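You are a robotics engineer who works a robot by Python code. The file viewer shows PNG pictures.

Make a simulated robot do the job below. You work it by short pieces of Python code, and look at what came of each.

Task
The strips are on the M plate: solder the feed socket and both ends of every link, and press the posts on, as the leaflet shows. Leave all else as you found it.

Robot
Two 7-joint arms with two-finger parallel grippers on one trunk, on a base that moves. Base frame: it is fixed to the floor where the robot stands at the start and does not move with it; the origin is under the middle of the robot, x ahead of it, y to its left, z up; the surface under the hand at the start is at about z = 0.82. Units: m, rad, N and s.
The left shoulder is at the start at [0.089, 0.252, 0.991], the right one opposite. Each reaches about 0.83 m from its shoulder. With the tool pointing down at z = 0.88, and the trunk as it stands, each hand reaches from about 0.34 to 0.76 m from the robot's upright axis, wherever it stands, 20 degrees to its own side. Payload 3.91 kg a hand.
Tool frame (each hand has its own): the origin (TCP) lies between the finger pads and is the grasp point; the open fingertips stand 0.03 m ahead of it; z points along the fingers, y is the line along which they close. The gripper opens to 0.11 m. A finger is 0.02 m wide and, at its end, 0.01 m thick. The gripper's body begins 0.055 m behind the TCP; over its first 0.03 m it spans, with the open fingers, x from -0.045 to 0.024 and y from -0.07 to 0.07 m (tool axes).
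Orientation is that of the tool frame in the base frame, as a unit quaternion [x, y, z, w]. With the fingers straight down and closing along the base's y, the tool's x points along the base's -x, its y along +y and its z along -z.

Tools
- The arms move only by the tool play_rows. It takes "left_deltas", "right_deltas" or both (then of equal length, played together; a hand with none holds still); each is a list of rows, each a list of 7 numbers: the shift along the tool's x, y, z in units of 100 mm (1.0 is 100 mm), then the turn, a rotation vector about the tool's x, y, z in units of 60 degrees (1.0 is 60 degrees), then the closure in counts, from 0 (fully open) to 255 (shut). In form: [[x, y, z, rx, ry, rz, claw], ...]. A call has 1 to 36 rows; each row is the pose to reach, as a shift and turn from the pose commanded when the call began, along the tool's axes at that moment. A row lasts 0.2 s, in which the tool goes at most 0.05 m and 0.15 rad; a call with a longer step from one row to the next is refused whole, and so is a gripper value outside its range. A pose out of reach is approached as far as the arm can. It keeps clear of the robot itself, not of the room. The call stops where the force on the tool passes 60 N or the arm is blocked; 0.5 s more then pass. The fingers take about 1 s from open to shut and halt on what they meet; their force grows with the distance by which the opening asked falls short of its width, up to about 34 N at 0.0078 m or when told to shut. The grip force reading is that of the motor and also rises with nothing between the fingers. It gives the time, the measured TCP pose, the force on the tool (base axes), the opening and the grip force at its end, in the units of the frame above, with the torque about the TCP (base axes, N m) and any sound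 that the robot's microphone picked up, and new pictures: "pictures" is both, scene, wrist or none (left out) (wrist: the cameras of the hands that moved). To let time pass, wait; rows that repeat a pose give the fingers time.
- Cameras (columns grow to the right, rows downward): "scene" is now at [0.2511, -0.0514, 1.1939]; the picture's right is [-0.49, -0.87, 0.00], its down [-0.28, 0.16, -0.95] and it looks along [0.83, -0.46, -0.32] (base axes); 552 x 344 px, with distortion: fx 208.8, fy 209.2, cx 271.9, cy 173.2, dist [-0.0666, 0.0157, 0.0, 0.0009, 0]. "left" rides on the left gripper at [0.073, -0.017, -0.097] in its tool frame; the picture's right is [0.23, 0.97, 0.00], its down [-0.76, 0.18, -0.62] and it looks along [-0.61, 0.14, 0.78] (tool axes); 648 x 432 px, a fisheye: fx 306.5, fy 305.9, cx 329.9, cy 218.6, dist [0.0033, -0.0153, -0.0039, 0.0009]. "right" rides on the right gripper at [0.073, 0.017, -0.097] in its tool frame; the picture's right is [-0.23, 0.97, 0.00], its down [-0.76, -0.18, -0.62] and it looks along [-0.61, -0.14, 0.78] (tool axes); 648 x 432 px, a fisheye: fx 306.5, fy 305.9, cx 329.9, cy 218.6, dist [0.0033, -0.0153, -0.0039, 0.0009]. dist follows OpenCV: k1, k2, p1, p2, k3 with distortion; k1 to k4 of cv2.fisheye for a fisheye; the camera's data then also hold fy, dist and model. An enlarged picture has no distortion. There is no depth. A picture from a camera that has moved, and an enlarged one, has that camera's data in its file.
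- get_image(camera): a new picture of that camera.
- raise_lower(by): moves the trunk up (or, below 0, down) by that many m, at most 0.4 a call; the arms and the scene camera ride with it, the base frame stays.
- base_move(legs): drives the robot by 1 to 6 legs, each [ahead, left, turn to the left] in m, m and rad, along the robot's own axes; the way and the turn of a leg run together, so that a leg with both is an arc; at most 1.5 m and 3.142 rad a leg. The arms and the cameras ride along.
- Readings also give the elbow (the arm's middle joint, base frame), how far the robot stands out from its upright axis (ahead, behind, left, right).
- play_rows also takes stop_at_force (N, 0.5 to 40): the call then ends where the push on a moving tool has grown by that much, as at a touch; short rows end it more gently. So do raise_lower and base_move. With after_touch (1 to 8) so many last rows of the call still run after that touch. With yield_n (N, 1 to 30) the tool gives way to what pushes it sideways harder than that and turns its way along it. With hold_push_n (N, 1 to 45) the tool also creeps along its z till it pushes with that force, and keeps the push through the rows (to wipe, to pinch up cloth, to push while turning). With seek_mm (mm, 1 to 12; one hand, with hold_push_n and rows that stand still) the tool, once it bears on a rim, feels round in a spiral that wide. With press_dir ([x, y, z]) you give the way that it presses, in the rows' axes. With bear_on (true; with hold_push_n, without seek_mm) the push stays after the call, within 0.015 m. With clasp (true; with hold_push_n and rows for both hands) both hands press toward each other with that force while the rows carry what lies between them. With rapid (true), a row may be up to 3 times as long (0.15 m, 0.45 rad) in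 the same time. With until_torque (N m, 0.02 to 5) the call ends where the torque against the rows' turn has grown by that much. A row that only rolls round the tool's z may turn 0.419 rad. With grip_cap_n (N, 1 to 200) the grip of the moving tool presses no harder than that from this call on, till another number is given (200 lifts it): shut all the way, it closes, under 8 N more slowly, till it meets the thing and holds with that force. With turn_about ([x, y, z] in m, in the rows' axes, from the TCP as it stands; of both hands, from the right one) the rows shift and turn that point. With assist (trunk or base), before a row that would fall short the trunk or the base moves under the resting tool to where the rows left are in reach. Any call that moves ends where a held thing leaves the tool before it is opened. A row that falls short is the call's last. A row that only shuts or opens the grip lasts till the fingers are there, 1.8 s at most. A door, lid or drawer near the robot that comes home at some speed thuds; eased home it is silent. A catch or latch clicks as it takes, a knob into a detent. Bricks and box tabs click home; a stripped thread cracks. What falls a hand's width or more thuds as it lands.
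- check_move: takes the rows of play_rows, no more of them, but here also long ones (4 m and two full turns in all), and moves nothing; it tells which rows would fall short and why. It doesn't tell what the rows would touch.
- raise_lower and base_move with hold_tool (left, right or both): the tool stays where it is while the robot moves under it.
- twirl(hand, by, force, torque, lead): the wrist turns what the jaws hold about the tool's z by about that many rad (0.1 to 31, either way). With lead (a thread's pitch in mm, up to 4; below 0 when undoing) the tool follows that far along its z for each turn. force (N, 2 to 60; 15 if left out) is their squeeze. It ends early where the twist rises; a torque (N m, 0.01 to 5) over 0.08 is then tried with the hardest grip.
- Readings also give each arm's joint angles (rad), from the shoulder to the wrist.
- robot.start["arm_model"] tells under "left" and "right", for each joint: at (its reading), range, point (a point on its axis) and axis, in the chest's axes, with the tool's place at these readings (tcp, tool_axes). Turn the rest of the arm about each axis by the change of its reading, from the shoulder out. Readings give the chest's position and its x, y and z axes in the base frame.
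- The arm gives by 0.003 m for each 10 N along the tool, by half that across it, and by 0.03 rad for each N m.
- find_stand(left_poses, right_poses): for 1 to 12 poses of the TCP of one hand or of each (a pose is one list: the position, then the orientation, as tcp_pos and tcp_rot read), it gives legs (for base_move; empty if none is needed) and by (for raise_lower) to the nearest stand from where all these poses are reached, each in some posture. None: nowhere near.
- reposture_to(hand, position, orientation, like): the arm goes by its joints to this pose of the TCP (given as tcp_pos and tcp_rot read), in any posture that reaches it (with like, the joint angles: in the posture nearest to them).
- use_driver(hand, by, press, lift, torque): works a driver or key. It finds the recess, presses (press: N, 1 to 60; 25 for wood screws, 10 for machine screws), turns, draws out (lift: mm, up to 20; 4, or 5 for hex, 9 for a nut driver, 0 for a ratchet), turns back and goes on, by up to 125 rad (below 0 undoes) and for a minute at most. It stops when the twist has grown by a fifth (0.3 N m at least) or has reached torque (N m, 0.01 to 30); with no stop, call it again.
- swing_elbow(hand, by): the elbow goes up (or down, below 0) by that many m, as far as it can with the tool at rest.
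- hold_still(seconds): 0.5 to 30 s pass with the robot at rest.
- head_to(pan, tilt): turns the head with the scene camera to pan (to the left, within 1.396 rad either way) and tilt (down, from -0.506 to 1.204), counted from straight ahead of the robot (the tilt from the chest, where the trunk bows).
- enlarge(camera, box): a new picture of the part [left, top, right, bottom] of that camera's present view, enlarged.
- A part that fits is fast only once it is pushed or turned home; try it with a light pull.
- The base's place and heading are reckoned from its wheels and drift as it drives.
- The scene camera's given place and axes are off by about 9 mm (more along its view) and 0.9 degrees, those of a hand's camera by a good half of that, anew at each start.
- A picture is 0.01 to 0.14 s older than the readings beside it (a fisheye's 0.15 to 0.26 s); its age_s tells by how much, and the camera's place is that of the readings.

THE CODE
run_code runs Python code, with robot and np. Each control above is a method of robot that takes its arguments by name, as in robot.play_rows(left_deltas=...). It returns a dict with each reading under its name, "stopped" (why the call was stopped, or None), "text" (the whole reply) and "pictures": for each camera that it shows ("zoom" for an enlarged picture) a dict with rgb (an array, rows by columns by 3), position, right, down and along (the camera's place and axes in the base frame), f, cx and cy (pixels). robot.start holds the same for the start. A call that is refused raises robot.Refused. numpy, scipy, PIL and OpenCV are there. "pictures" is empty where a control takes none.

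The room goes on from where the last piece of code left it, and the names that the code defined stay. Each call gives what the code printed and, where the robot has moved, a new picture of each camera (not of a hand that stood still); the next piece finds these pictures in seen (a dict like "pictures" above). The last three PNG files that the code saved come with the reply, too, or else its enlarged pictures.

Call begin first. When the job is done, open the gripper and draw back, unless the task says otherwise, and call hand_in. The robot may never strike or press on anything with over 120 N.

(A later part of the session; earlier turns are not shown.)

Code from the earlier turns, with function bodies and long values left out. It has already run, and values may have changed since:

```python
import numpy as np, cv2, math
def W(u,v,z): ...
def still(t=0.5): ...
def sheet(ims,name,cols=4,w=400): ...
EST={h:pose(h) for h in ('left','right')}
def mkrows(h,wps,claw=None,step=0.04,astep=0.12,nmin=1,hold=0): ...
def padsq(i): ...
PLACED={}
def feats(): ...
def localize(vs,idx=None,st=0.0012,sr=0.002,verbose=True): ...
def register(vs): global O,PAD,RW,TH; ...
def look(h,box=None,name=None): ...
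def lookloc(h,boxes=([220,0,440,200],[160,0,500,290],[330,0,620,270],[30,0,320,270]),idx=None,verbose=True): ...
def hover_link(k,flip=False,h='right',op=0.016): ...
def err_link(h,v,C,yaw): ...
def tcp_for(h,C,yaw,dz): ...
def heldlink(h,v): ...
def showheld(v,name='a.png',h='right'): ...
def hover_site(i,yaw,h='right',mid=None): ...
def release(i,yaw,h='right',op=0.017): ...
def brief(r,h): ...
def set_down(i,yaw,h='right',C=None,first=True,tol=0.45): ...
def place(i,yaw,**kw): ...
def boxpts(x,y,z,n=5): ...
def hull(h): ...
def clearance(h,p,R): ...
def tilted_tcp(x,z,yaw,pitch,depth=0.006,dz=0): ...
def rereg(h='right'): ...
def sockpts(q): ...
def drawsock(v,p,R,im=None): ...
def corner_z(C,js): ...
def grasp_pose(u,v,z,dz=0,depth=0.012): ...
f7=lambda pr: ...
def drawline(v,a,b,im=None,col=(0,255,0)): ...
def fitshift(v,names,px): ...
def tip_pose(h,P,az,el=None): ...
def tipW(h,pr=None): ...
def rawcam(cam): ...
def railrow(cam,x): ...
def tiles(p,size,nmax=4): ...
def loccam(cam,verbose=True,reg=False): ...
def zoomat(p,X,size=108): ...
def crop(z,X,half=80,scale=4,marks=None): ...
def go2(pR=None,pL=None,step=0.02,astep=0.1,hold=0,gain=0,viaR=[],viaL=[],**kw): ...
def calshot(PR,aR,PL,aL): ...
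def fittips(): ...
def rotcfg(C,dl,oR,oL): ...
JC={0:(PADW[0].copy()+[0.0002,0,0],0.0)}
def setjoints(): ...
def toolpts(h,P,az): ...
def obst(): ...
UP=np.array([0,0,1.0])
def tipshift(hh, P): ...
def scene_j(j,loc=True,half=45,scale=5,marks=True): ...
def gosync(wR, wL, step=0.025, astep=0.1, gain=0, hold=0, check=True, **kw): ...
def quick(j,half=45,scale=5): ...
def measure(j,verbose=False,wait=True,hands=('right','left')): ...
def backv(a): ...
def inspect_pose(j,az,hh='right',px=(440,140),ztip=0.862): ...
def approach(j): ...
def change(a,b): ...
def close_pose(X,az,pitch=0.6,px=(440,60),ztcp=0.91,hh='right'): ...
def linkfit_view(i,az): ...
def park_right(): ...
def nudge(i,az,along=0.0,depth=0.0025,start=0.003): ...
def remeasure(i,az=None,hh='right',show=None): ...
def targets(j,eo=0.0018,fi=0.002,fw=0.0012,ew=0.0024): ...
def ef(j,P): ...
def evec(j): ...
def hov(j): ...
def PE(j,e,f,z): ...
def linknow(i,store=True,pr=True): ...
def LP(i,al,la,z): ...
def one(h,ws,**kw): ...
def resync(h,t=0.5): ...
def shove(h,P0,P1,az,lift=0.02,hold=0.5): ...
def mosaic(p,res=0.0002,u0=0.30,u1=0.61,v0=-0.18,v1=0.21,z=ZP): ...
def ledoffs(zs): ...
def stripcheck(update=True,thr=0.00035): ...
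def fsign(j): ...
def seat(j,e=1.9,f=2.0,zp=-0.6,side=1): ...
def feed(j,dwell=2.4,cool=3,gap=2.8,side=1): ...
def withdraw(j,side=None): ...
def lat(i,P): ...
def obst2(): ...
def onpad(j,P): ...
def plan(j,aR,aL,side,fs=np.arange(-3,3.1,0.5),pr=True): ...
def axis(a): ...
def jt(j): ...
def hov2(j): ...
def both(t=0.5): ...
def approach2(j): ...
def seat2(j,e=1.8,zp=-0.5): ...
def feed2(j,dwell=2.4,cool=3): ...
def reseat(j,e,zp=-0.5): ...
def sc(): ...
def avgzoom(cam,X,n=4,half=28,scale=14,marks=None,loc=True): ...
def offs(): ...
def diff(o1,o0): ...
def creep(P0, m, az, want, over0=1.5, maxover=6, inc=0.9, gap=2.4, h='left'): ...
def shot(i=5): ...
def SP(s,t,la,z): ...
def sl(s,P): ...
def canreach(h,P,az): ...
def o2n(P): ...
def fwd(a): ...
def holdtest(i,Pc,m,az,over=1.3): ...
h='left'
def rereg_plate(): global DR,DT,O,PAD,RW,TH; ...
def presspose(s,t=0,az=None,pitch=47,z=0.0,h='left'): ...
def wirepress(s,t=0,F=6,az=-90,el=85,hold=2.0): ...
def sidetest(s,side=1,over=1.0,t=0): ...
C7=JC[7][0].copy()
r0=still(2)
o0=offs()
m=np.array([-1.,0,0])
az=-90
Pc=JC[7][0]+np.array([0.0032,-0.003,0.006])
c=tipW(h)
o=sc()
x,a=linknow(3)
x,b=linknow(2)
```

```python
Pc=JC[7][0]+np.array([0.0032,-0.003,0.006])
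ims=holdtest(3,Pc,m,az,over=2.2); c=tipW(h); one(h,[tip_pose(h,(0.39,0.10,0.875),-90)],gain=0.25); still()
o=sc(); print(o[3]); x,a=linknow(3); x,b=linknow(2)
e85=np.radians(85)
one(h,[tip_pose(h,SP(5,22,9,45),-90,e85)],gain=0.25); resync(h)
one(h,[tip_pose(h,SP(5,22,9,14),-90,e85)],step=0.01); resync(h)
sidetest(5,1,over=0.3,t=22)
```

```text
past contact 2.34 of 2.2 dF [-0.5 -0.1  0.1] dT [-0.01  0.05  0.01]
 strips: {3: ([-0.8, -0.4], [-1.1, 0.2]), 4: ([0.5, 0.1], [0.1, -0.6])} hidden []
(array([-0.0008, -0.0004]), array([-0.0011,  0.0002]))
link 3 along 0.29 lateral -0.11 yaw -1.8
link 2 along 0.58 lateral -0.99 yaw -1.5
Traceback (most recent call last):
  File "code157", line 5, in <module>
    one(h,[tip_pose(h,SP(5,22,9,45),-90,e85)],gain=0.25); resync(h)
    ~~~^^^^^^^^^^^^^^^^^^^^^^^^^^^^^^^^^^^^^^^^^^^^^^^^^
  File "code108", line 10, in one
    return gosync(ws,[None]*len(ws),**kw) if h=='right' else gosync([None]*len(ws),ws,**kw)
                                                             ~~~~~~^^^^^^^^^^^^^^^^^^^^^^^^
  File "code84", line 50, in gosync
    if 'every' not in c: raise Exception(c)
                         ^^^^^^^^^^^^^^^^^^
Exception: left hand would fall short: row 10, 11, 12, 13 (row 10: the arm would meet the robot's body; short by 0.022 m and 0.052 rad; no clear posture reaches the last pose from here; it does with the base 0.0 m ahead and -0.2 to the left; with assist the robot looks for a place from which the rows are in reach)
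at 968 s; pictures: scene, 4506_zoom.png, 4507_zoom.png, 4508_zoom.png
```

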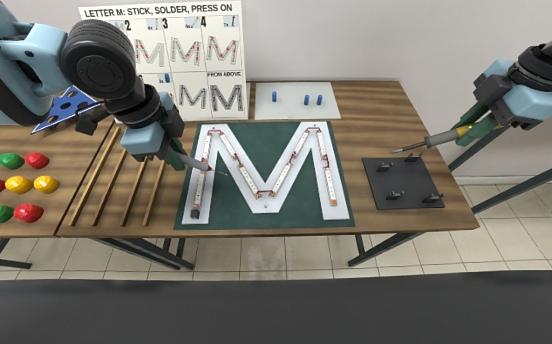

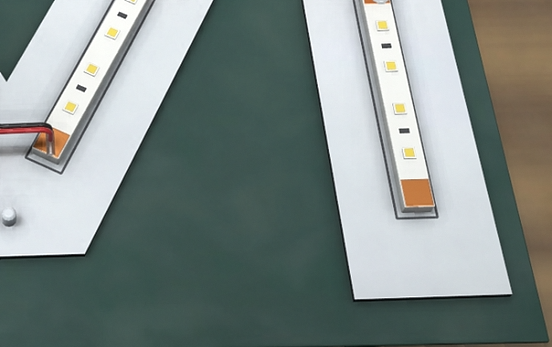

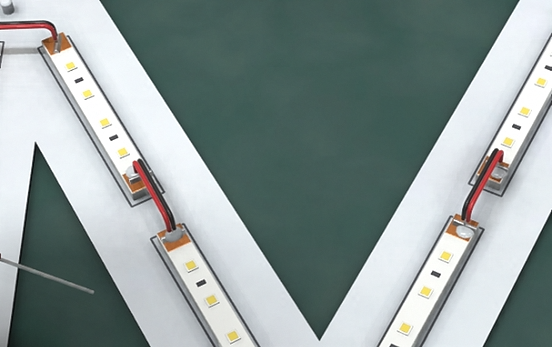

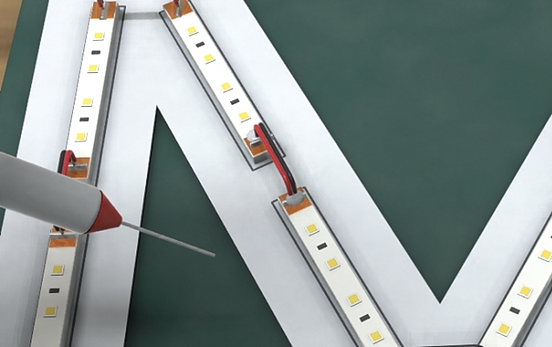

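```python
az=-90; m=np.array([1.,0,0]); C7=JC[7][0].copy(); P0=C7+[-0.0052,-0.003,0.006]
one(h,[tip_pose(h,P0+[-0.002,0.006,0.028],az)],gain=0.25); resync(h)
one(h,[tip_pose(h,P0+[-0.002,0.004,0.006],az)],step=0.008); resync(h)
one(h,[tipshift(h,P0)],step=0.003); c=resync(h); print(((c-C7)*1e3).round(2))
for k in range(8):
    one(h,[tipshift(h,tipW(h)+m*0.0007)],step=0.001); c=resync(h,0.6); o=offs()
    print(((c-C7)*1e3).round(2),[(q*1e3).round(2) for q in o[3]])
    if o[3][1][0]>-0.00045: break
one(h,[tipshift(h,c-m*0.004),tipshift(h,c-m*0.004+UP*0.025+backv(az)*0.012)],step=0.008); one(h,[tip_pose(h,(0.39,0.10,0.875),-90)],gain=0.25); still()
o=sc(); print(o[3]); x,a=linknow(3); x,b=linknow(2)
for az in (-90,-60,-30,0,20):
    for el in (65,75,85):
        ps=[tip_pose('left',SP(5,t,0,z),az,np.radians(el)) for t,z in ((22,45),(22,-3),(0,-3))]
        t=robot.check_move(left_deltas=mkrows('left',ps,None,0.05,0.15,1,0))['text']; print(az,el,t[:60].replace('\n',' '))
```

```text
[-5.97 -2.57  6.3 ]
[-5.09 -3.1   6.21] [array([-0.85, -0.36]), array([-1.09,  0.08])]
[-4.03 -3.15  6.  ] [array([-0.84, -0.36]), array([-1.07,  0.08])]
[-4.03 -3.14  6.07] [array([-0.84, -0.36]), array([-1.08,  0.07])]
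[-2.88 -3.22  7.05] [array([-0.08, -0.11]), array([-0.07, -0.11])]
 strips: {4: ([0.5, 0.1], [0.2, -0.6])} hidden []
(array([-0.0001, -0.0001]), array([-0.0001, -0.0001]))
link 3 along 0.15 lateral -0.65 yaw 0.2
link 2 along 0.56 lateral -0.83 yaw -1.7
-90 65 left hand would fall short: row 6, 7 (row 6: the arm would m
-90 75 left hand would fall short: row 6, 7, 8, 9 (row 6: the arm w
-90 85 left hand would fall short: row 5, 6, 7, 8, 9 (row 5: the ar
-60 65 left hand would fall short: row 6, 7, 8 (row 6: the arm woul
-60 75 left hand would fall short: row 5, 6, 7, 8 (row 5: the arm w
-60 85 left hand would fall short: row 5, 6, 7, 8, 9 (row 5: the ar
-30 65 left hand would fall short: row 8, 9, 10 (row 8: the arm wou
-30 75 left hand would fall short: row 7, 8, 9, 10 (row 7: the arm 
-30 85 left hand would fall short: row 7, 8, 9, 10, 11 (row 7: the 
0 65 left hand would fall short: row 10, 11, 12, 13 (row 10: the 
0 75 left hand would fall short: row 10, 11, 12, 13, 14 (row 10: 
0 85 left hand would fall short: row 9, 10, 11, 12, 13, 14 (row 9
20 65 left hand would fall short: row 13, 14, 15 (row 13: the arm 
20 75 left hand would fall short: row 12, 13, 14, 15, 16 (row 12: 
20 85 left hand would fall short: row 11, 12, 13, 14, 15, 16 (row
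at 980 s; pictures: scene, 4646_zoom.png, 4647_zoom.png, 4648_zoom.png
```

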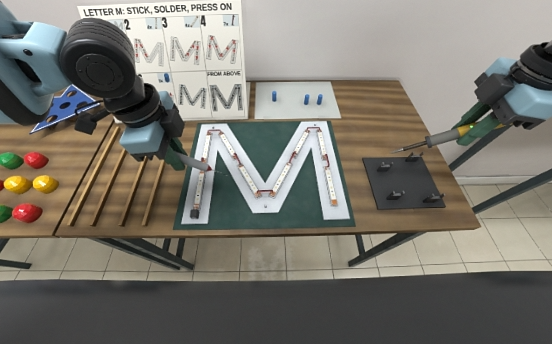

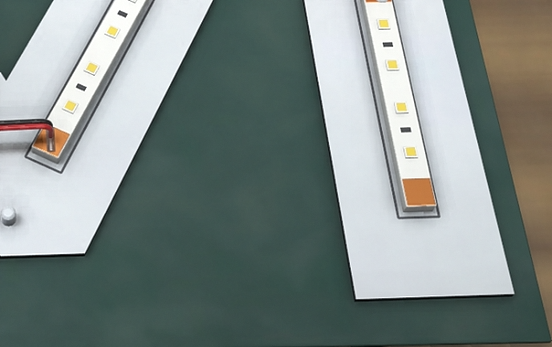

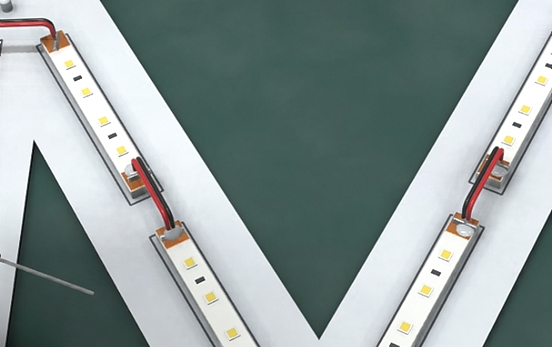

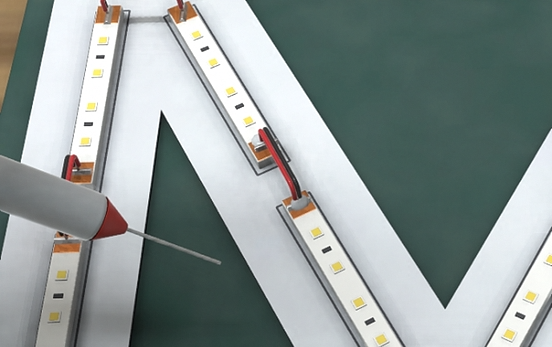

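```python
def sidepush(s,t,az,side=1,Tmax=0.07,steps=5):
    h='left'; c=tipW(h)
    one(h,[tipshift(h,np.r_[c[:2],max(c[2],0.87)]),tip_pose(h,SP(s,t,side*14,38),az)],gain=0.25); resync(h)
    one(h,[tip_pose(h,SP(s,t,side*11,7),az)],step=0.008); resync(h)
    one(h,[tipshift(h,SP(s,t,side*9,0))],step=0.003); resync(h)
    one(h,[tipshift(h,SP(s,t,side*7.0,-2.8))],step=0.003); c=resync(h); r0=still(2); o0=offs(); print('start',sl(s,c))
    n=(SP(s,0,-side,0)-SP(s,0,0,0))*1e3
    for k in range(steps):
        one(h,[tipshift(h,tipW(h)+n*0.0007)],step=0.001); r=still(1.5); c=resync(h,0); dT=np.array(r['left_ft_torque'])-r0['left_ft_torque']; o=offs(); d=diff(o,o0)
        print(sl(s,c),'dT',dT.round(2),d,'seen',list(o))
        if d or np.linalg.norm(dT)>Tmax: break
    one(h,[tipshift(h,c-n*0.004+UP*0.001),tipshift(h,c-n*0.008+UP*0.012),tipshift(h,c-n*0.014+UP*0.04)],step=0.01); still()
sidepush(5,30,-100); sc(); loccam('scene',True)['nloc']
```

```text
start [29.87  7.9  -3.46]
[29.51  6.45 -3.81] dT [-0.07 -0.04  0.05] {} seen [0, 1, 2, 3, 4, 5, 6, 7]
 strips: {4: ([0.5, 0.1], [0.1, -0.6])} hidden []
   loc n 55 shift mm [ 0.53 -0.84 -1.15] rot mrad [-0.  -2.7  0.2] res 0.28
at 994 s; pictures: scene, left, 4749_zoom.png, 4750_zoom.png, 4751_zoom.png
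```

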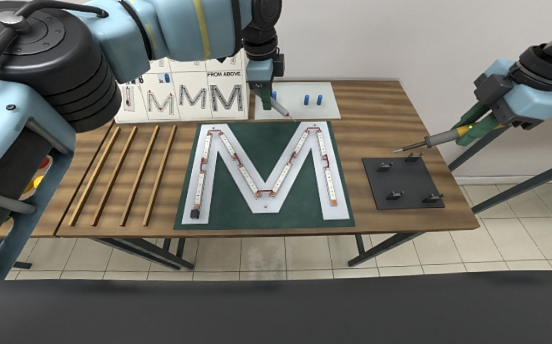

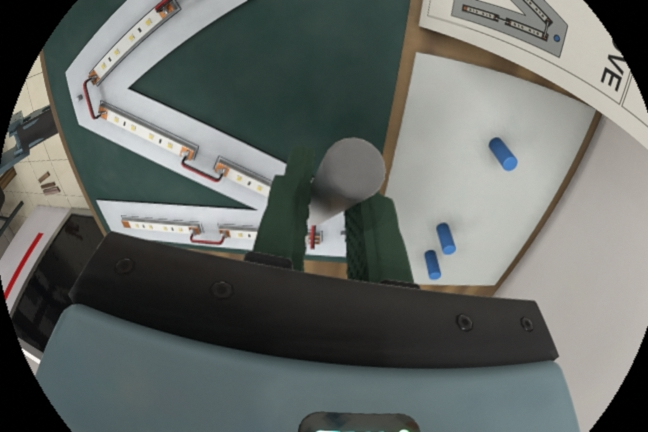

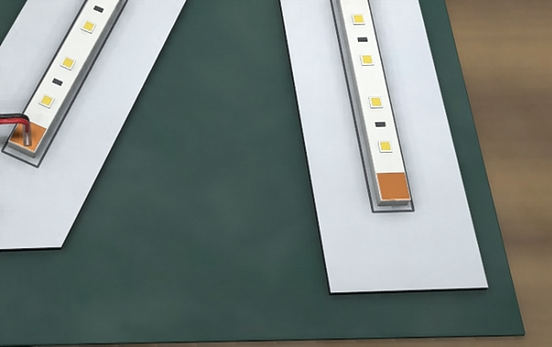

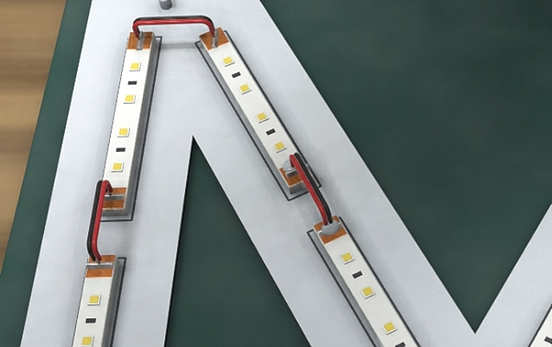

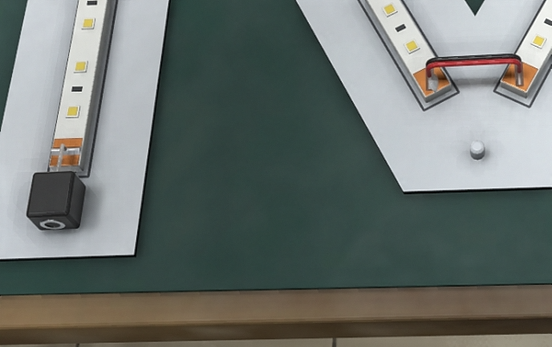

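```python
def sidepush(s,t,az,side=1,over=0.9):
    h='left'; c=tipW(h)
    one(h,[tipshift(h,np.r_[c[:2],max(c[2],0.87)]),tip_pose(h,SP(s,t,side*14,38),az)],gain=0.25); resync(h)
    one(h,[tip_pose(h,SP(s,t,side*11,7),az)],step=0.008); resync(h)
    one(h,[tipshift(h,SP(s,t,side*9,0))],step=0.003); resync(h)
    one(h,[tipshift(h,SP(s,t,side*7.3,-2.5))],step=0.003); c=resync(h); r0=still(2); o0=offs(); print('start',sl(s,c))
    n=(SP(s,0,-side,0)-SP(s,0,0,0))*1e3
    one(h,[tipshift(h,SP(s,t,side*(5.9-over),-2.5))],step=0.001); r=still(2); c=resync(h,0); dT=np.array(r['left_ft_torque'])-r0['left_ft_torque']; o=offs(); d=diff(o,o0)
    print(sl(s,c),'dF',(np.array(r['left_ft_force'])-r0['left_ft_force']).round(1),'dT',dT.round(2),d,'seen',list(o))
    one(h,[tipshift(h,c-n*0.004+UP*0.001),tipshift(h,c-n*0.008+UP*0.012),tipshift(h,c-n*0.014+UP*0.04)],step=0.01); still()
sidepush(5,30,-100); sc(); loccam('scene',True)['nloc']; sheet([linknow(5)[1]],'a.png',1,500)
```

```text
start [30.08  7.08 -2.56]
[29.5   5.14 -3.24] dF [2.2 1.1 0.2] dT [ 0.07 -0.08  0.04] {} seen [0, 1, 2, 3, 4, 5, 6, 7]
 strips: {4: ([0.5, 0.2], [0.2, -0.6])} hidden []
   loc n 57 shift mm [ 0.89 -1.27 -1.05] rot mrad [-0.3 -2.3  3.1] res 0.25
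link 5 along -0.75 lateral 0.01 yaw -0.9
at 1007 s; pictures: scene, a.png
```

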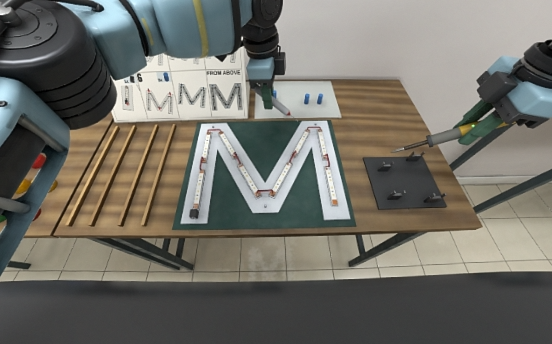

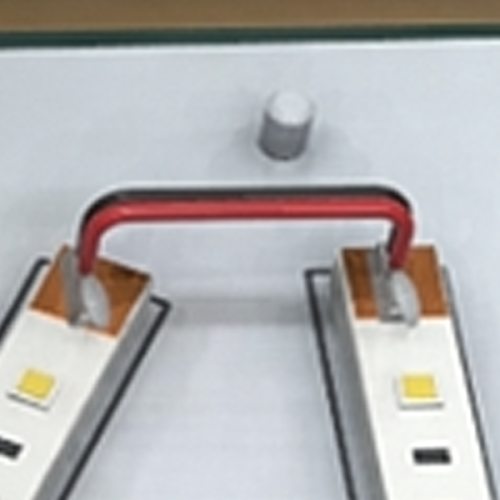

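```python
rereg_plate(); one('left',[tip_pose('left',(0.47,0.16,0.875),-56)],gain=0.25); still(); linknow(2)
j=5; plan(5,92,-54,-1,fs=np.arange(-2.5,-0.9,0.5)); approach2(j); ims=seat2(j,e=1.6); linknow(2,store=False); sheet(ims,'a.png',2,700)
```

```text
loc n 57 shift mm [ 0.86 -1.32 -1.08] rot mrad [-0.2 -2.4  3.2] res 0.24
link 2 along 0.59 lateral -0.90 yaw -1.7
5 92 -54 side -1 back.e 0.42 f -2.0 wire [-4.  -0.2  2. ] {'iron': 1.6, 'pad': 1.9, 'wire': 2.4, 'wfoot': 2.5, 'wiron': 1.5}
J 5 hover off [-0.1  0.2  0.2] [ 0.7  0.5 -0. ]
 above [-3.36 -3.3   3.69]
 seated [-1.26 -1.63  0.82] t 1020.7
link 2 along 1.53 lateral -0.83 yaw -1.4
at 1021 s; pictures: scene, right, left, a.png
```

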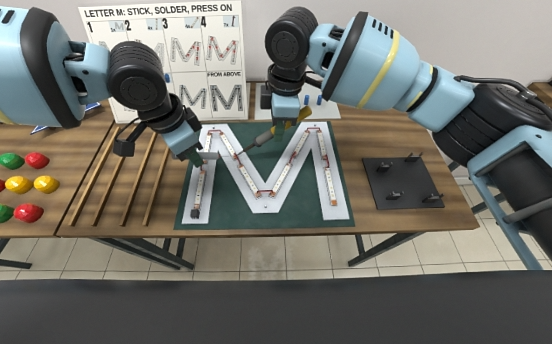

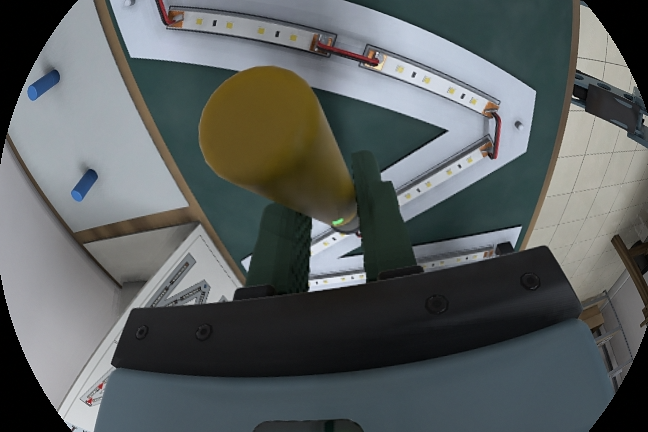

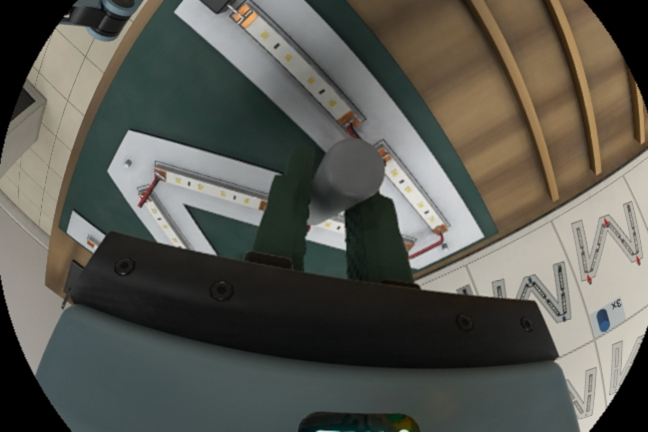

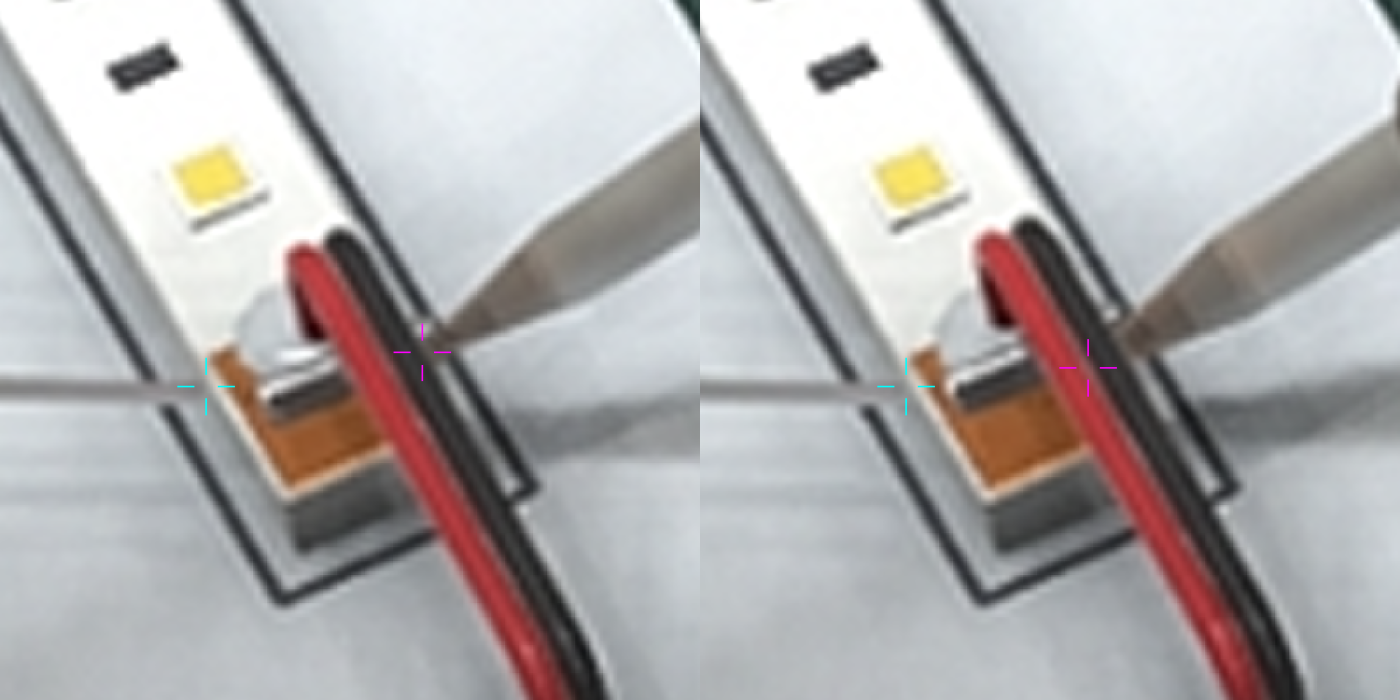

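```python
ims=feed2(5); x,b=linknow(2); sc(); sheet(ims+[b],'a.png',3,600)
```

```text
J 5 iron [-1.3  -1.64  0.79] wire [-3.67 -0.51  2.23] gap 3.0
link 2 along 1.61 lateral -0.85 yaw -1.3
 strips: {4: ([0.6, 0.1], [0.2, -0.5])} hidden []
at 1028 s; pictures: scene, right, left, a.png
```

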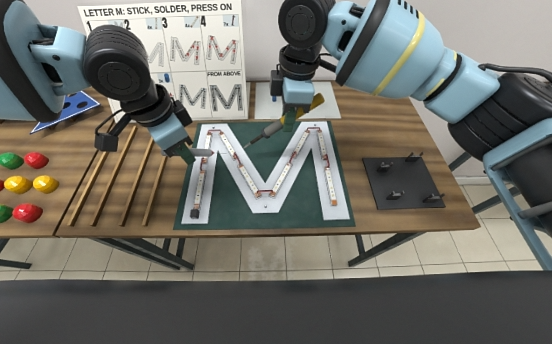

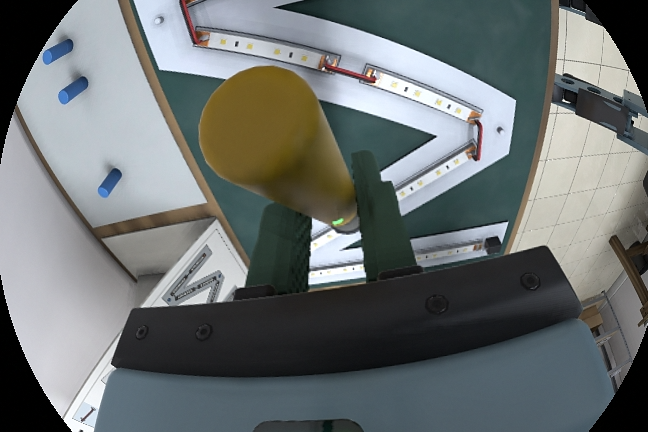

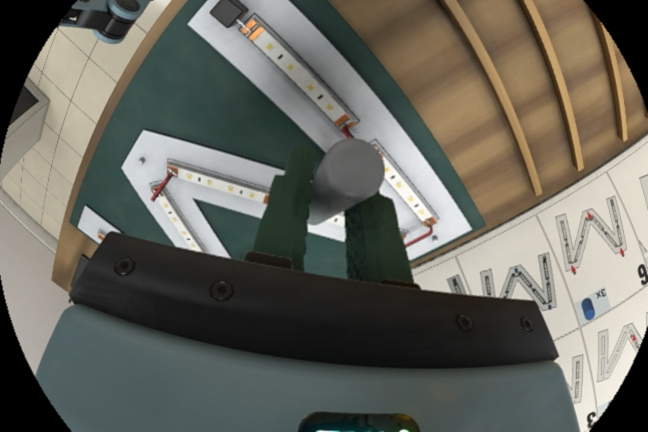

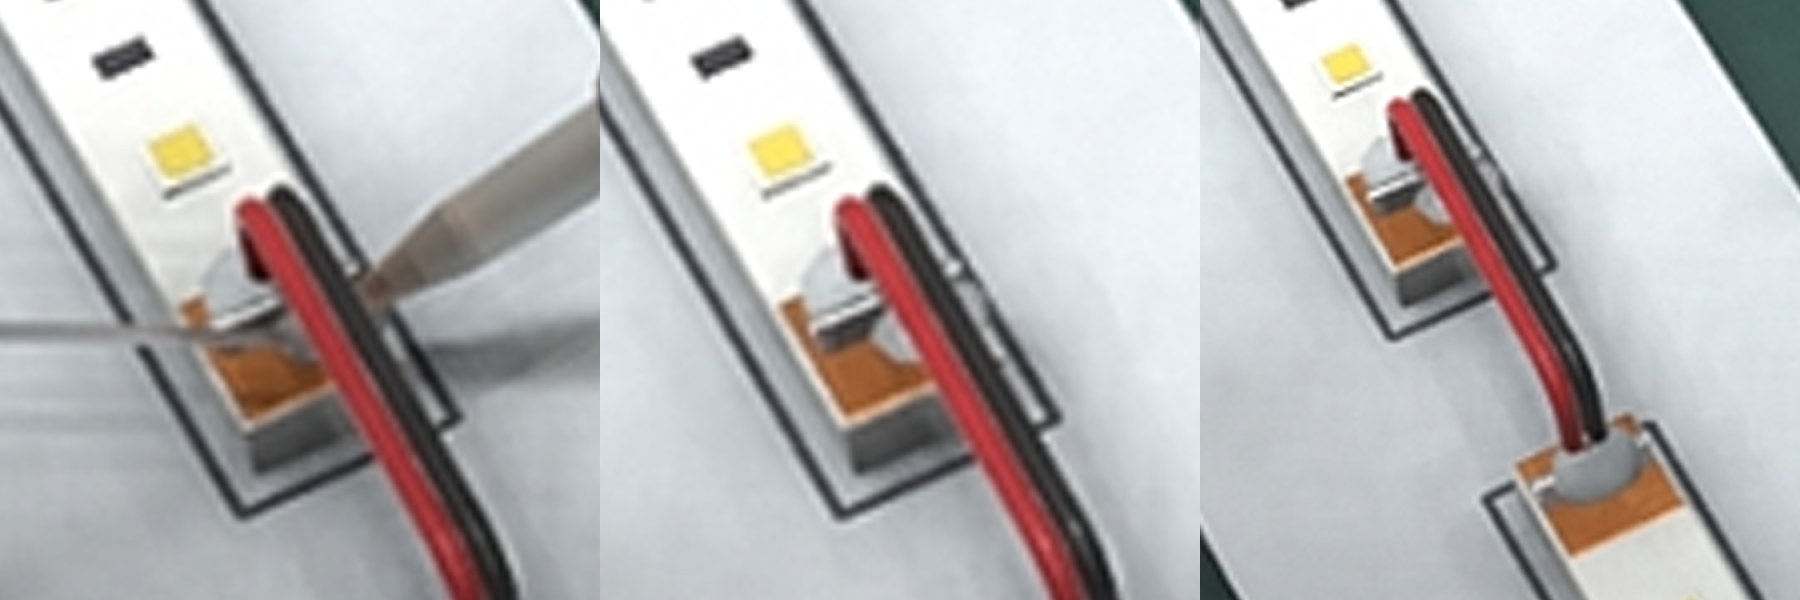

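```python
j=6; plan(6,80,-62,1,fs=[-4.2]); approach2(j); ims=seat2(j,e=1.4); linknow(2,store=False); sc(); sheet(ims,'a.png',2,700)
```

```text
6 80 -62 side 1 back.e 0.60 f -4.2 wire [ 3.4 -6.6  1.4] {'iron': 1.5, 'pad': 1.6, 'wire': 4.9, 'wfoot': 1.9, 'wiron': 1.5}
J 6 hover off [ 0.4 -0.2 -0.3] [-0.4 -0.7 -0. ]
 above [ 2.94 -3.34  3.8 ]
 seated [ 2.24 -4.45  0.68] t 1035.5
link 2 along 1.62 lateral -0.81 yaw -1.4
 strips: {4: ([0.6, 0.2], [0.2, -0.6])} hidden [5]
at 1036 s; pictures: scene, right, left, a.png
```

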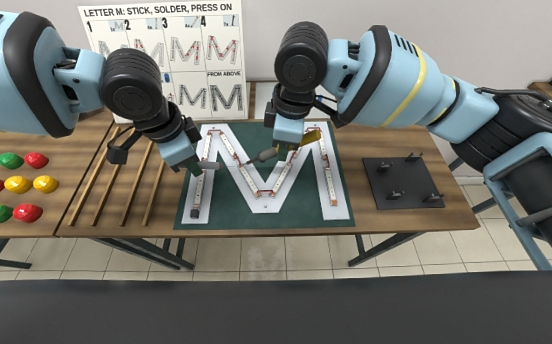

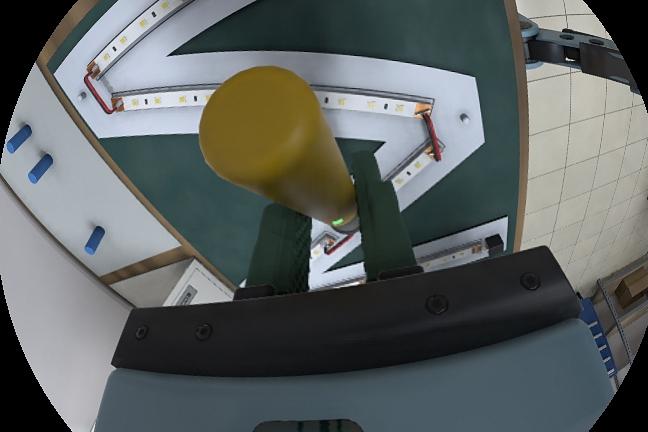

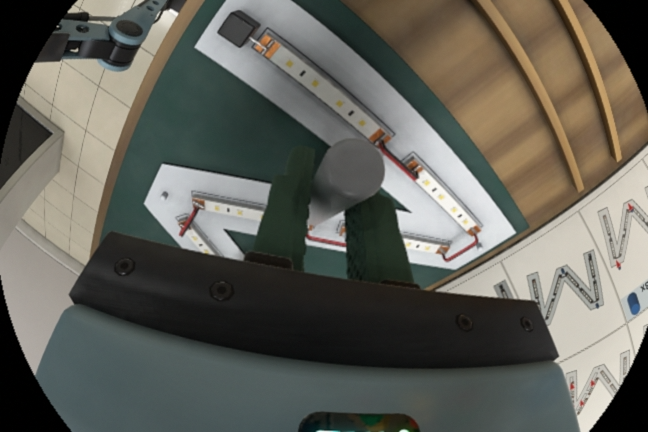

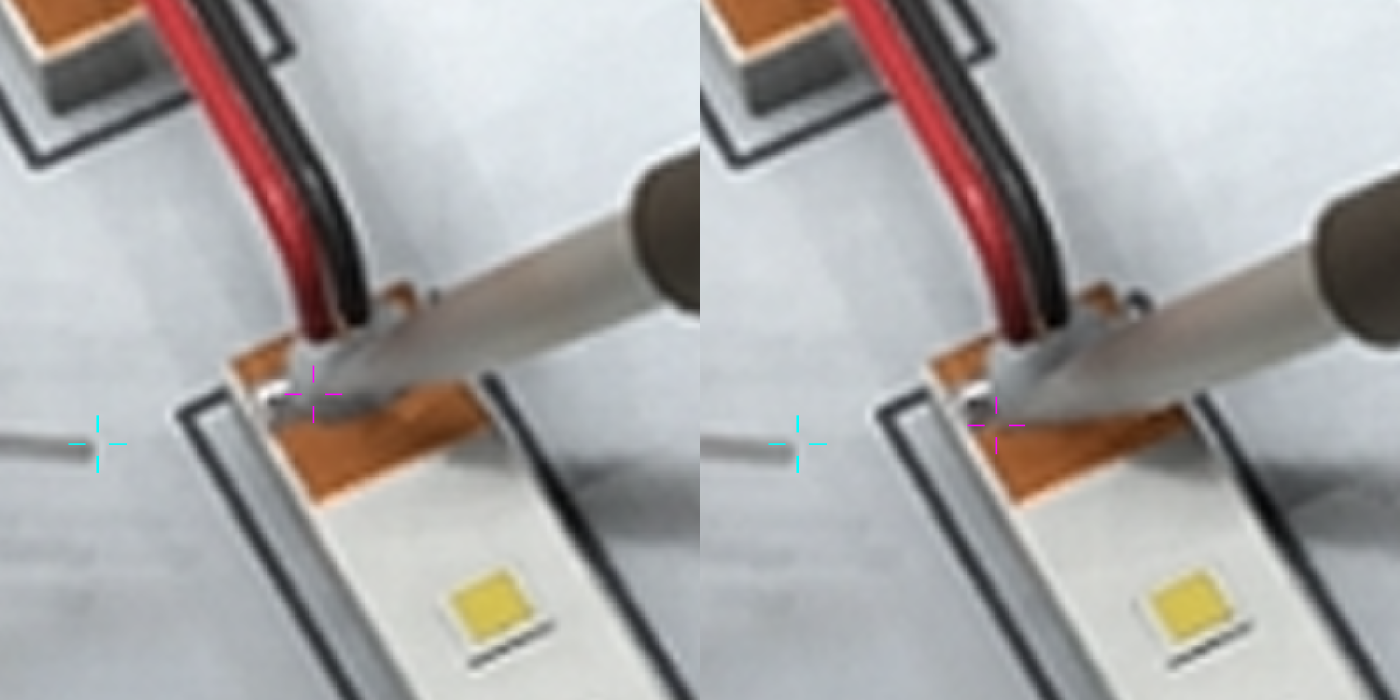

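```python
ims=feed2(6); x,b=linknow(2); sc(); sheet(ims+[avgzoom('scene',W(*JC[6][0]),half=35,scale=8)],'a.png',3,600)
```

```text
J 6 iron [ 2.22 -4.48  0.67] wire [ 3.15 -7.53  1.66] gap 3.3
link 2 along 1.77 lateral -0.90 yaw -1.3
 strips: {4: ([0.6, 0.1], [0.2, -0.5])} hidden [5]
at 1043 s; pictures: scene, right, left, a.png
```

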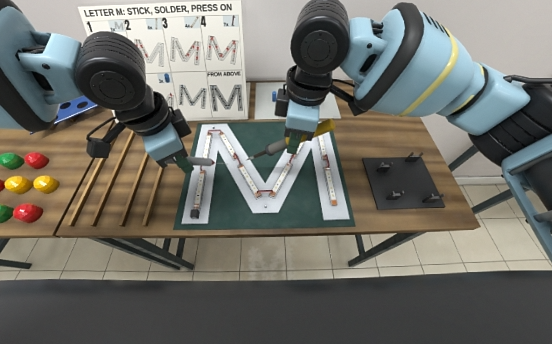

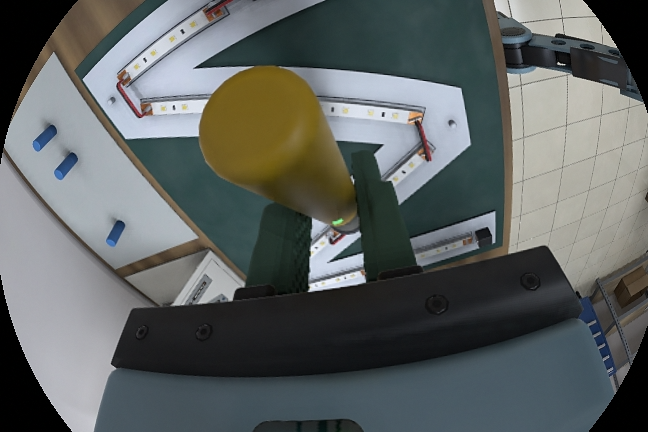

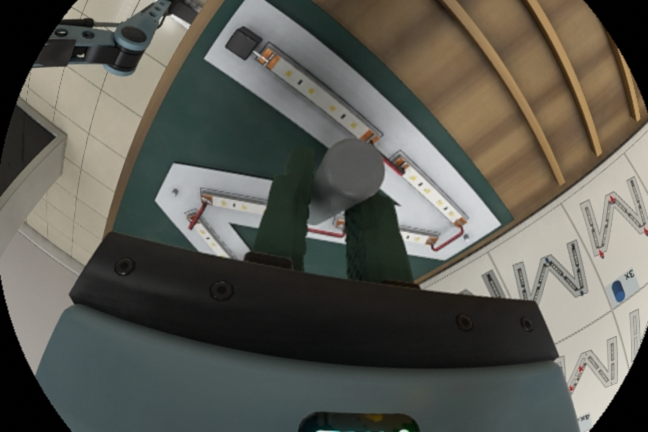

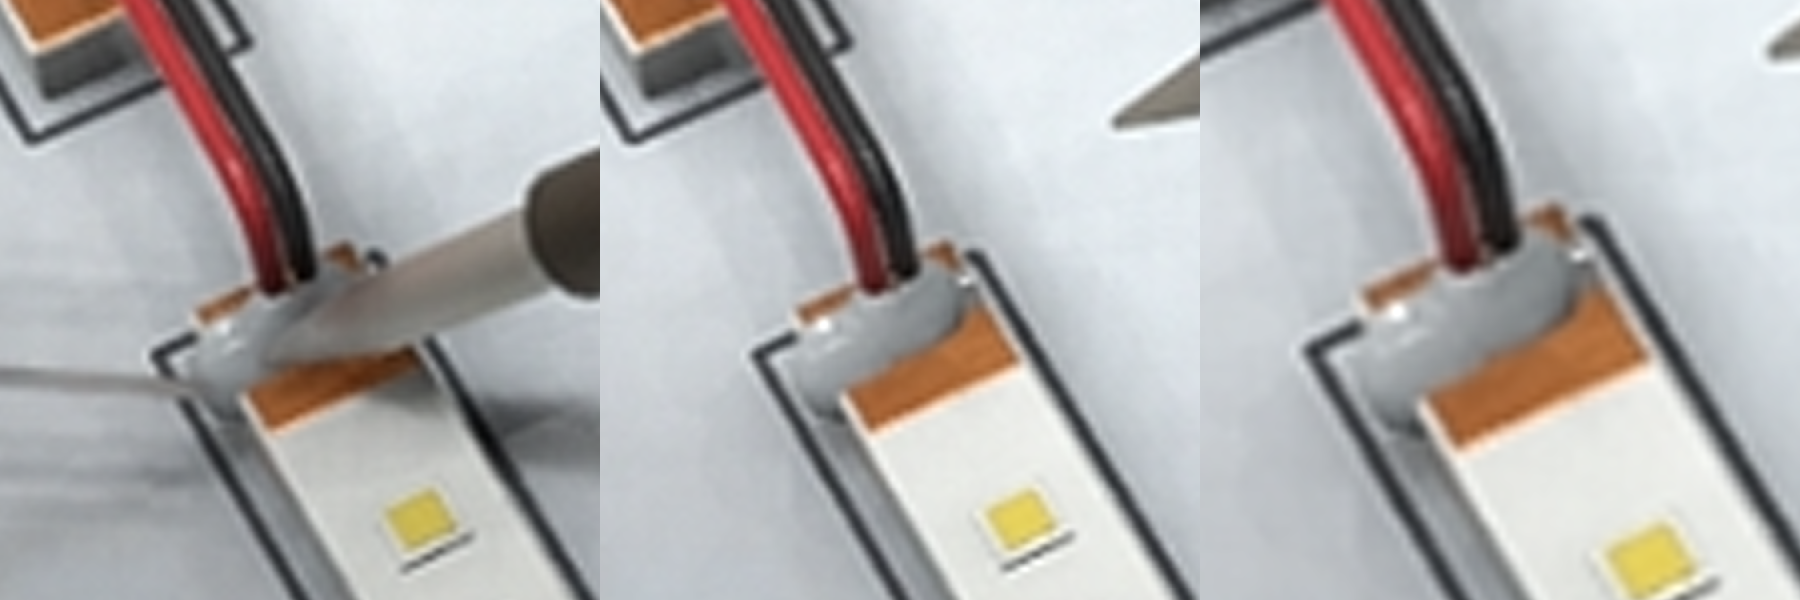

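```python
c=tipW('right'); one('right',[tip_pose('right',(0.43,-0.10,0.885),80)],gain=0.25)
o0=offs(); m=fwd(28.2); Pc=SP(3,-53.4,-0.5,-3.0)
ims=holdtest(2,Pc,m,-62,over=1.3); print(diff(offs(),o0)); linknow(2,store=False); loccam('scene',True); sheet(ims,'a.png',2,600)
```

```text
past contact -0.39 of 1.3 dF [-1.7 -1.1 -1.2] dT [ 0.02  0.17 -0.24]
{}
link 2 along 1.55 lateral -0.77 yaw -1.3
   loc n 40 shift mm [ 0.77 -1.2  -0.95] rot mrad [-0.2 -2.2  1.6] res 0.25
at 1058 s; pictures: scene, right, left, a.png
```

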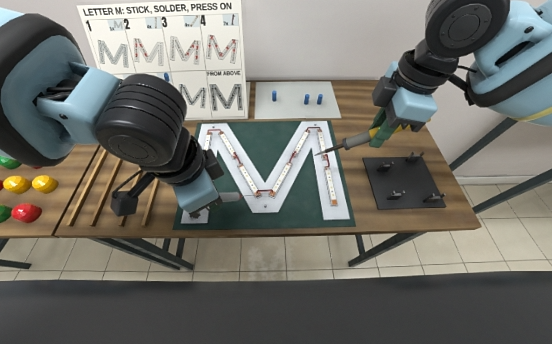

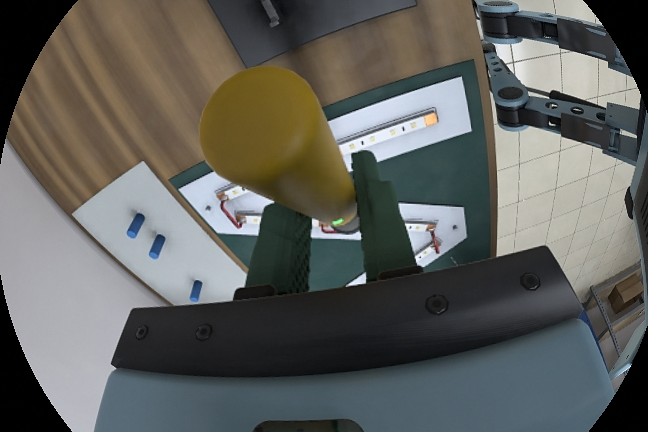

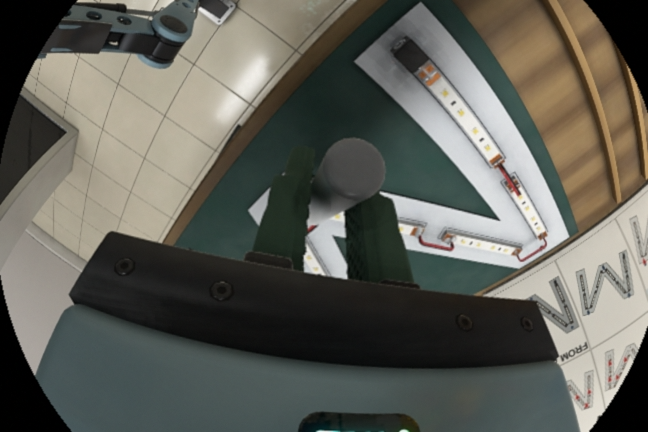

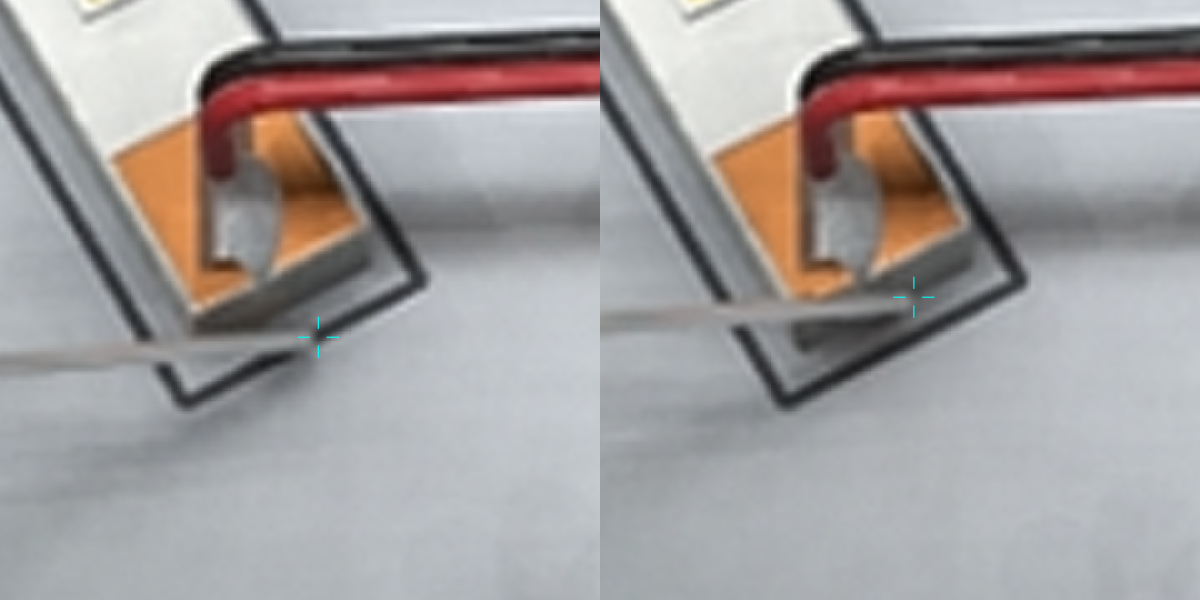

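```python
rereg_plate(); linknow(3,store=False); print(PLACED[3])
j=8; plan(8,90,-60,1,fs=[-2.0]); approach2(j); ims=seat2(j,e=1.0); linknow(3,store=False); sc(); sheet(ims,'a.png',2,700)
```

```text
loc n 40 shift mm [ 0.72 -1.24 -0.98] rot mrad [-0.2 -2.3  1.7] res 0.23
link 3 along 0.25 lateral -0.60 yaw 0.2
(array([0.364 , 0.0164, 1.5889]), 1)
8 90 -60 side 1 back.e 1.00 f -2.0 wire [ 2.8 -4.4  2. ] {'iron': 1.7, 'pad': 2.8, 'wire': 2.4, 'wfoot': 1.4, 'wiron': 1.0}
J 8 hover off [ 0.2 -0.  -0. ] [ 0.3  0.2 -0.1]
 above [ 3.07 -2.64  3.29]
 seated [ 1.31 -1.79  0.87] t 1064.9
link 3 along 0.18 lateral -0.52 yaw 0.1
 strips: {4: ([0.5, 0.1], [0.2, -0.5])} hidden [1, 2, 6]
at 1065 s; pictures: scene, right, left, a.png
```

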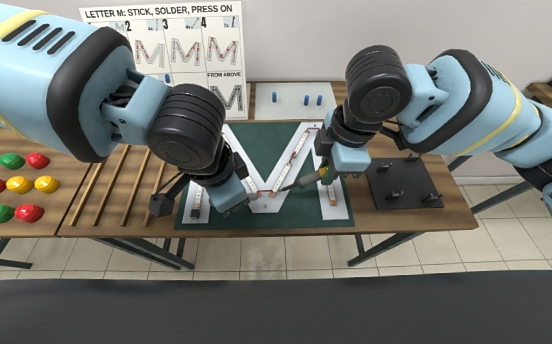

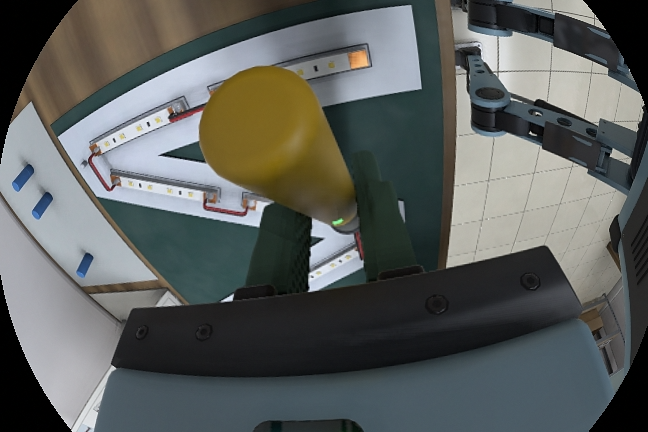

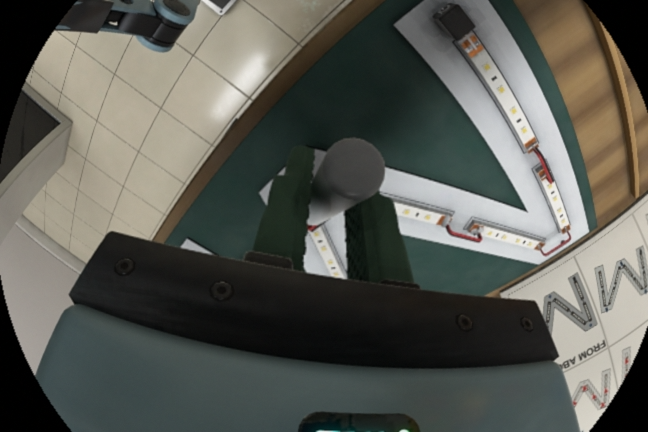

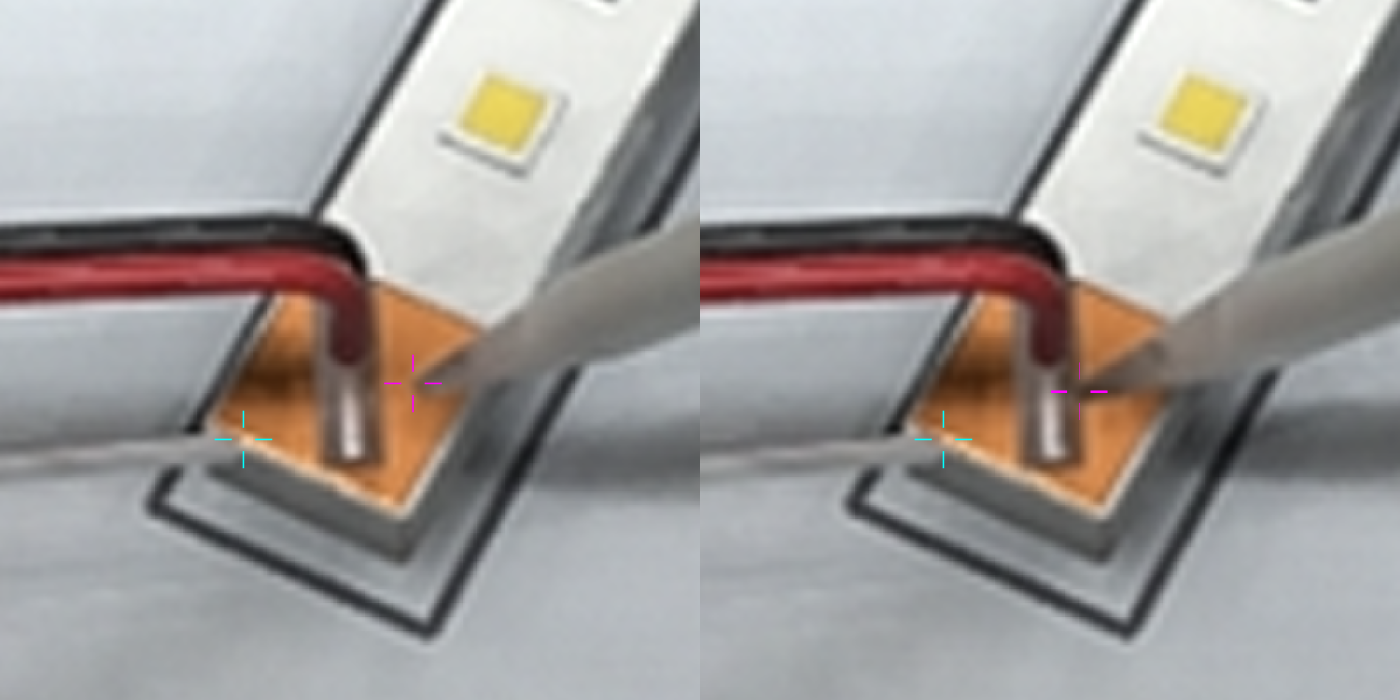

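```python
ims=feed2(8); linknow(3,store=False)
gosync([tip_pose('right',(0.50,0.06,0.875),85)],[tip_pose('left',(0.53,0.21,0.875),-64)],gain=0.25); still(); sc(); x,a=linknow(1)
j=4; plan(4,90,-64,1,fs=[-2.5])
for hh,T,az_ in (('right',jt(j)[0],90),('left',jt(j)[1],-64)): print(clearance(hh,*tip_pose(hh,T,az_)))
approach2(j); ims+=seat2(j,e=1.2); linknow(1,store=False); sheet(ims,'a.png',2,600)
```

```text
J 8 iron [ 1.28 -1.93  0.91] wire [ 2.33 -3.91  2.4 ] gap 2.7
link 3 along 0.25 lateral -0.58 yaw 0.2
 strips: {4: ([0.5, 0.2], [0.1, -0.6])} hidden []
link 1 along -0.17 lateral 0.52 yaw 0.5
4 90 -64 side 1 back.e 1.00 f -2.5 wire [ 3.4 -4.9  1.4] {'iron': 1.8, 'pad': 1.7, 'wire': 3.1, 'wfoot': 1.4, 'wiron': 1.0}
{'maxu': np.float64(0.6295), 'leaf': np.float64(0.0879), 'minz': np.float64(0.9853)}
{'maxu': np.float64(0.5913), 'leaf': np.float64(0.1097), 'minz': np.float64(0.9682)}
J 4 hover off [0.1 0.4 0.1] [-0.7  0.2 -0.3]
 above [ 2.91 -2.48  3.89]
 seated [ 1.37 -2.65  0.86] t 1083.1
link 1 along 0.35 lateral 0.58 yaw 0.1
at 1083 s; pictures: scene, right, left, a.png
```

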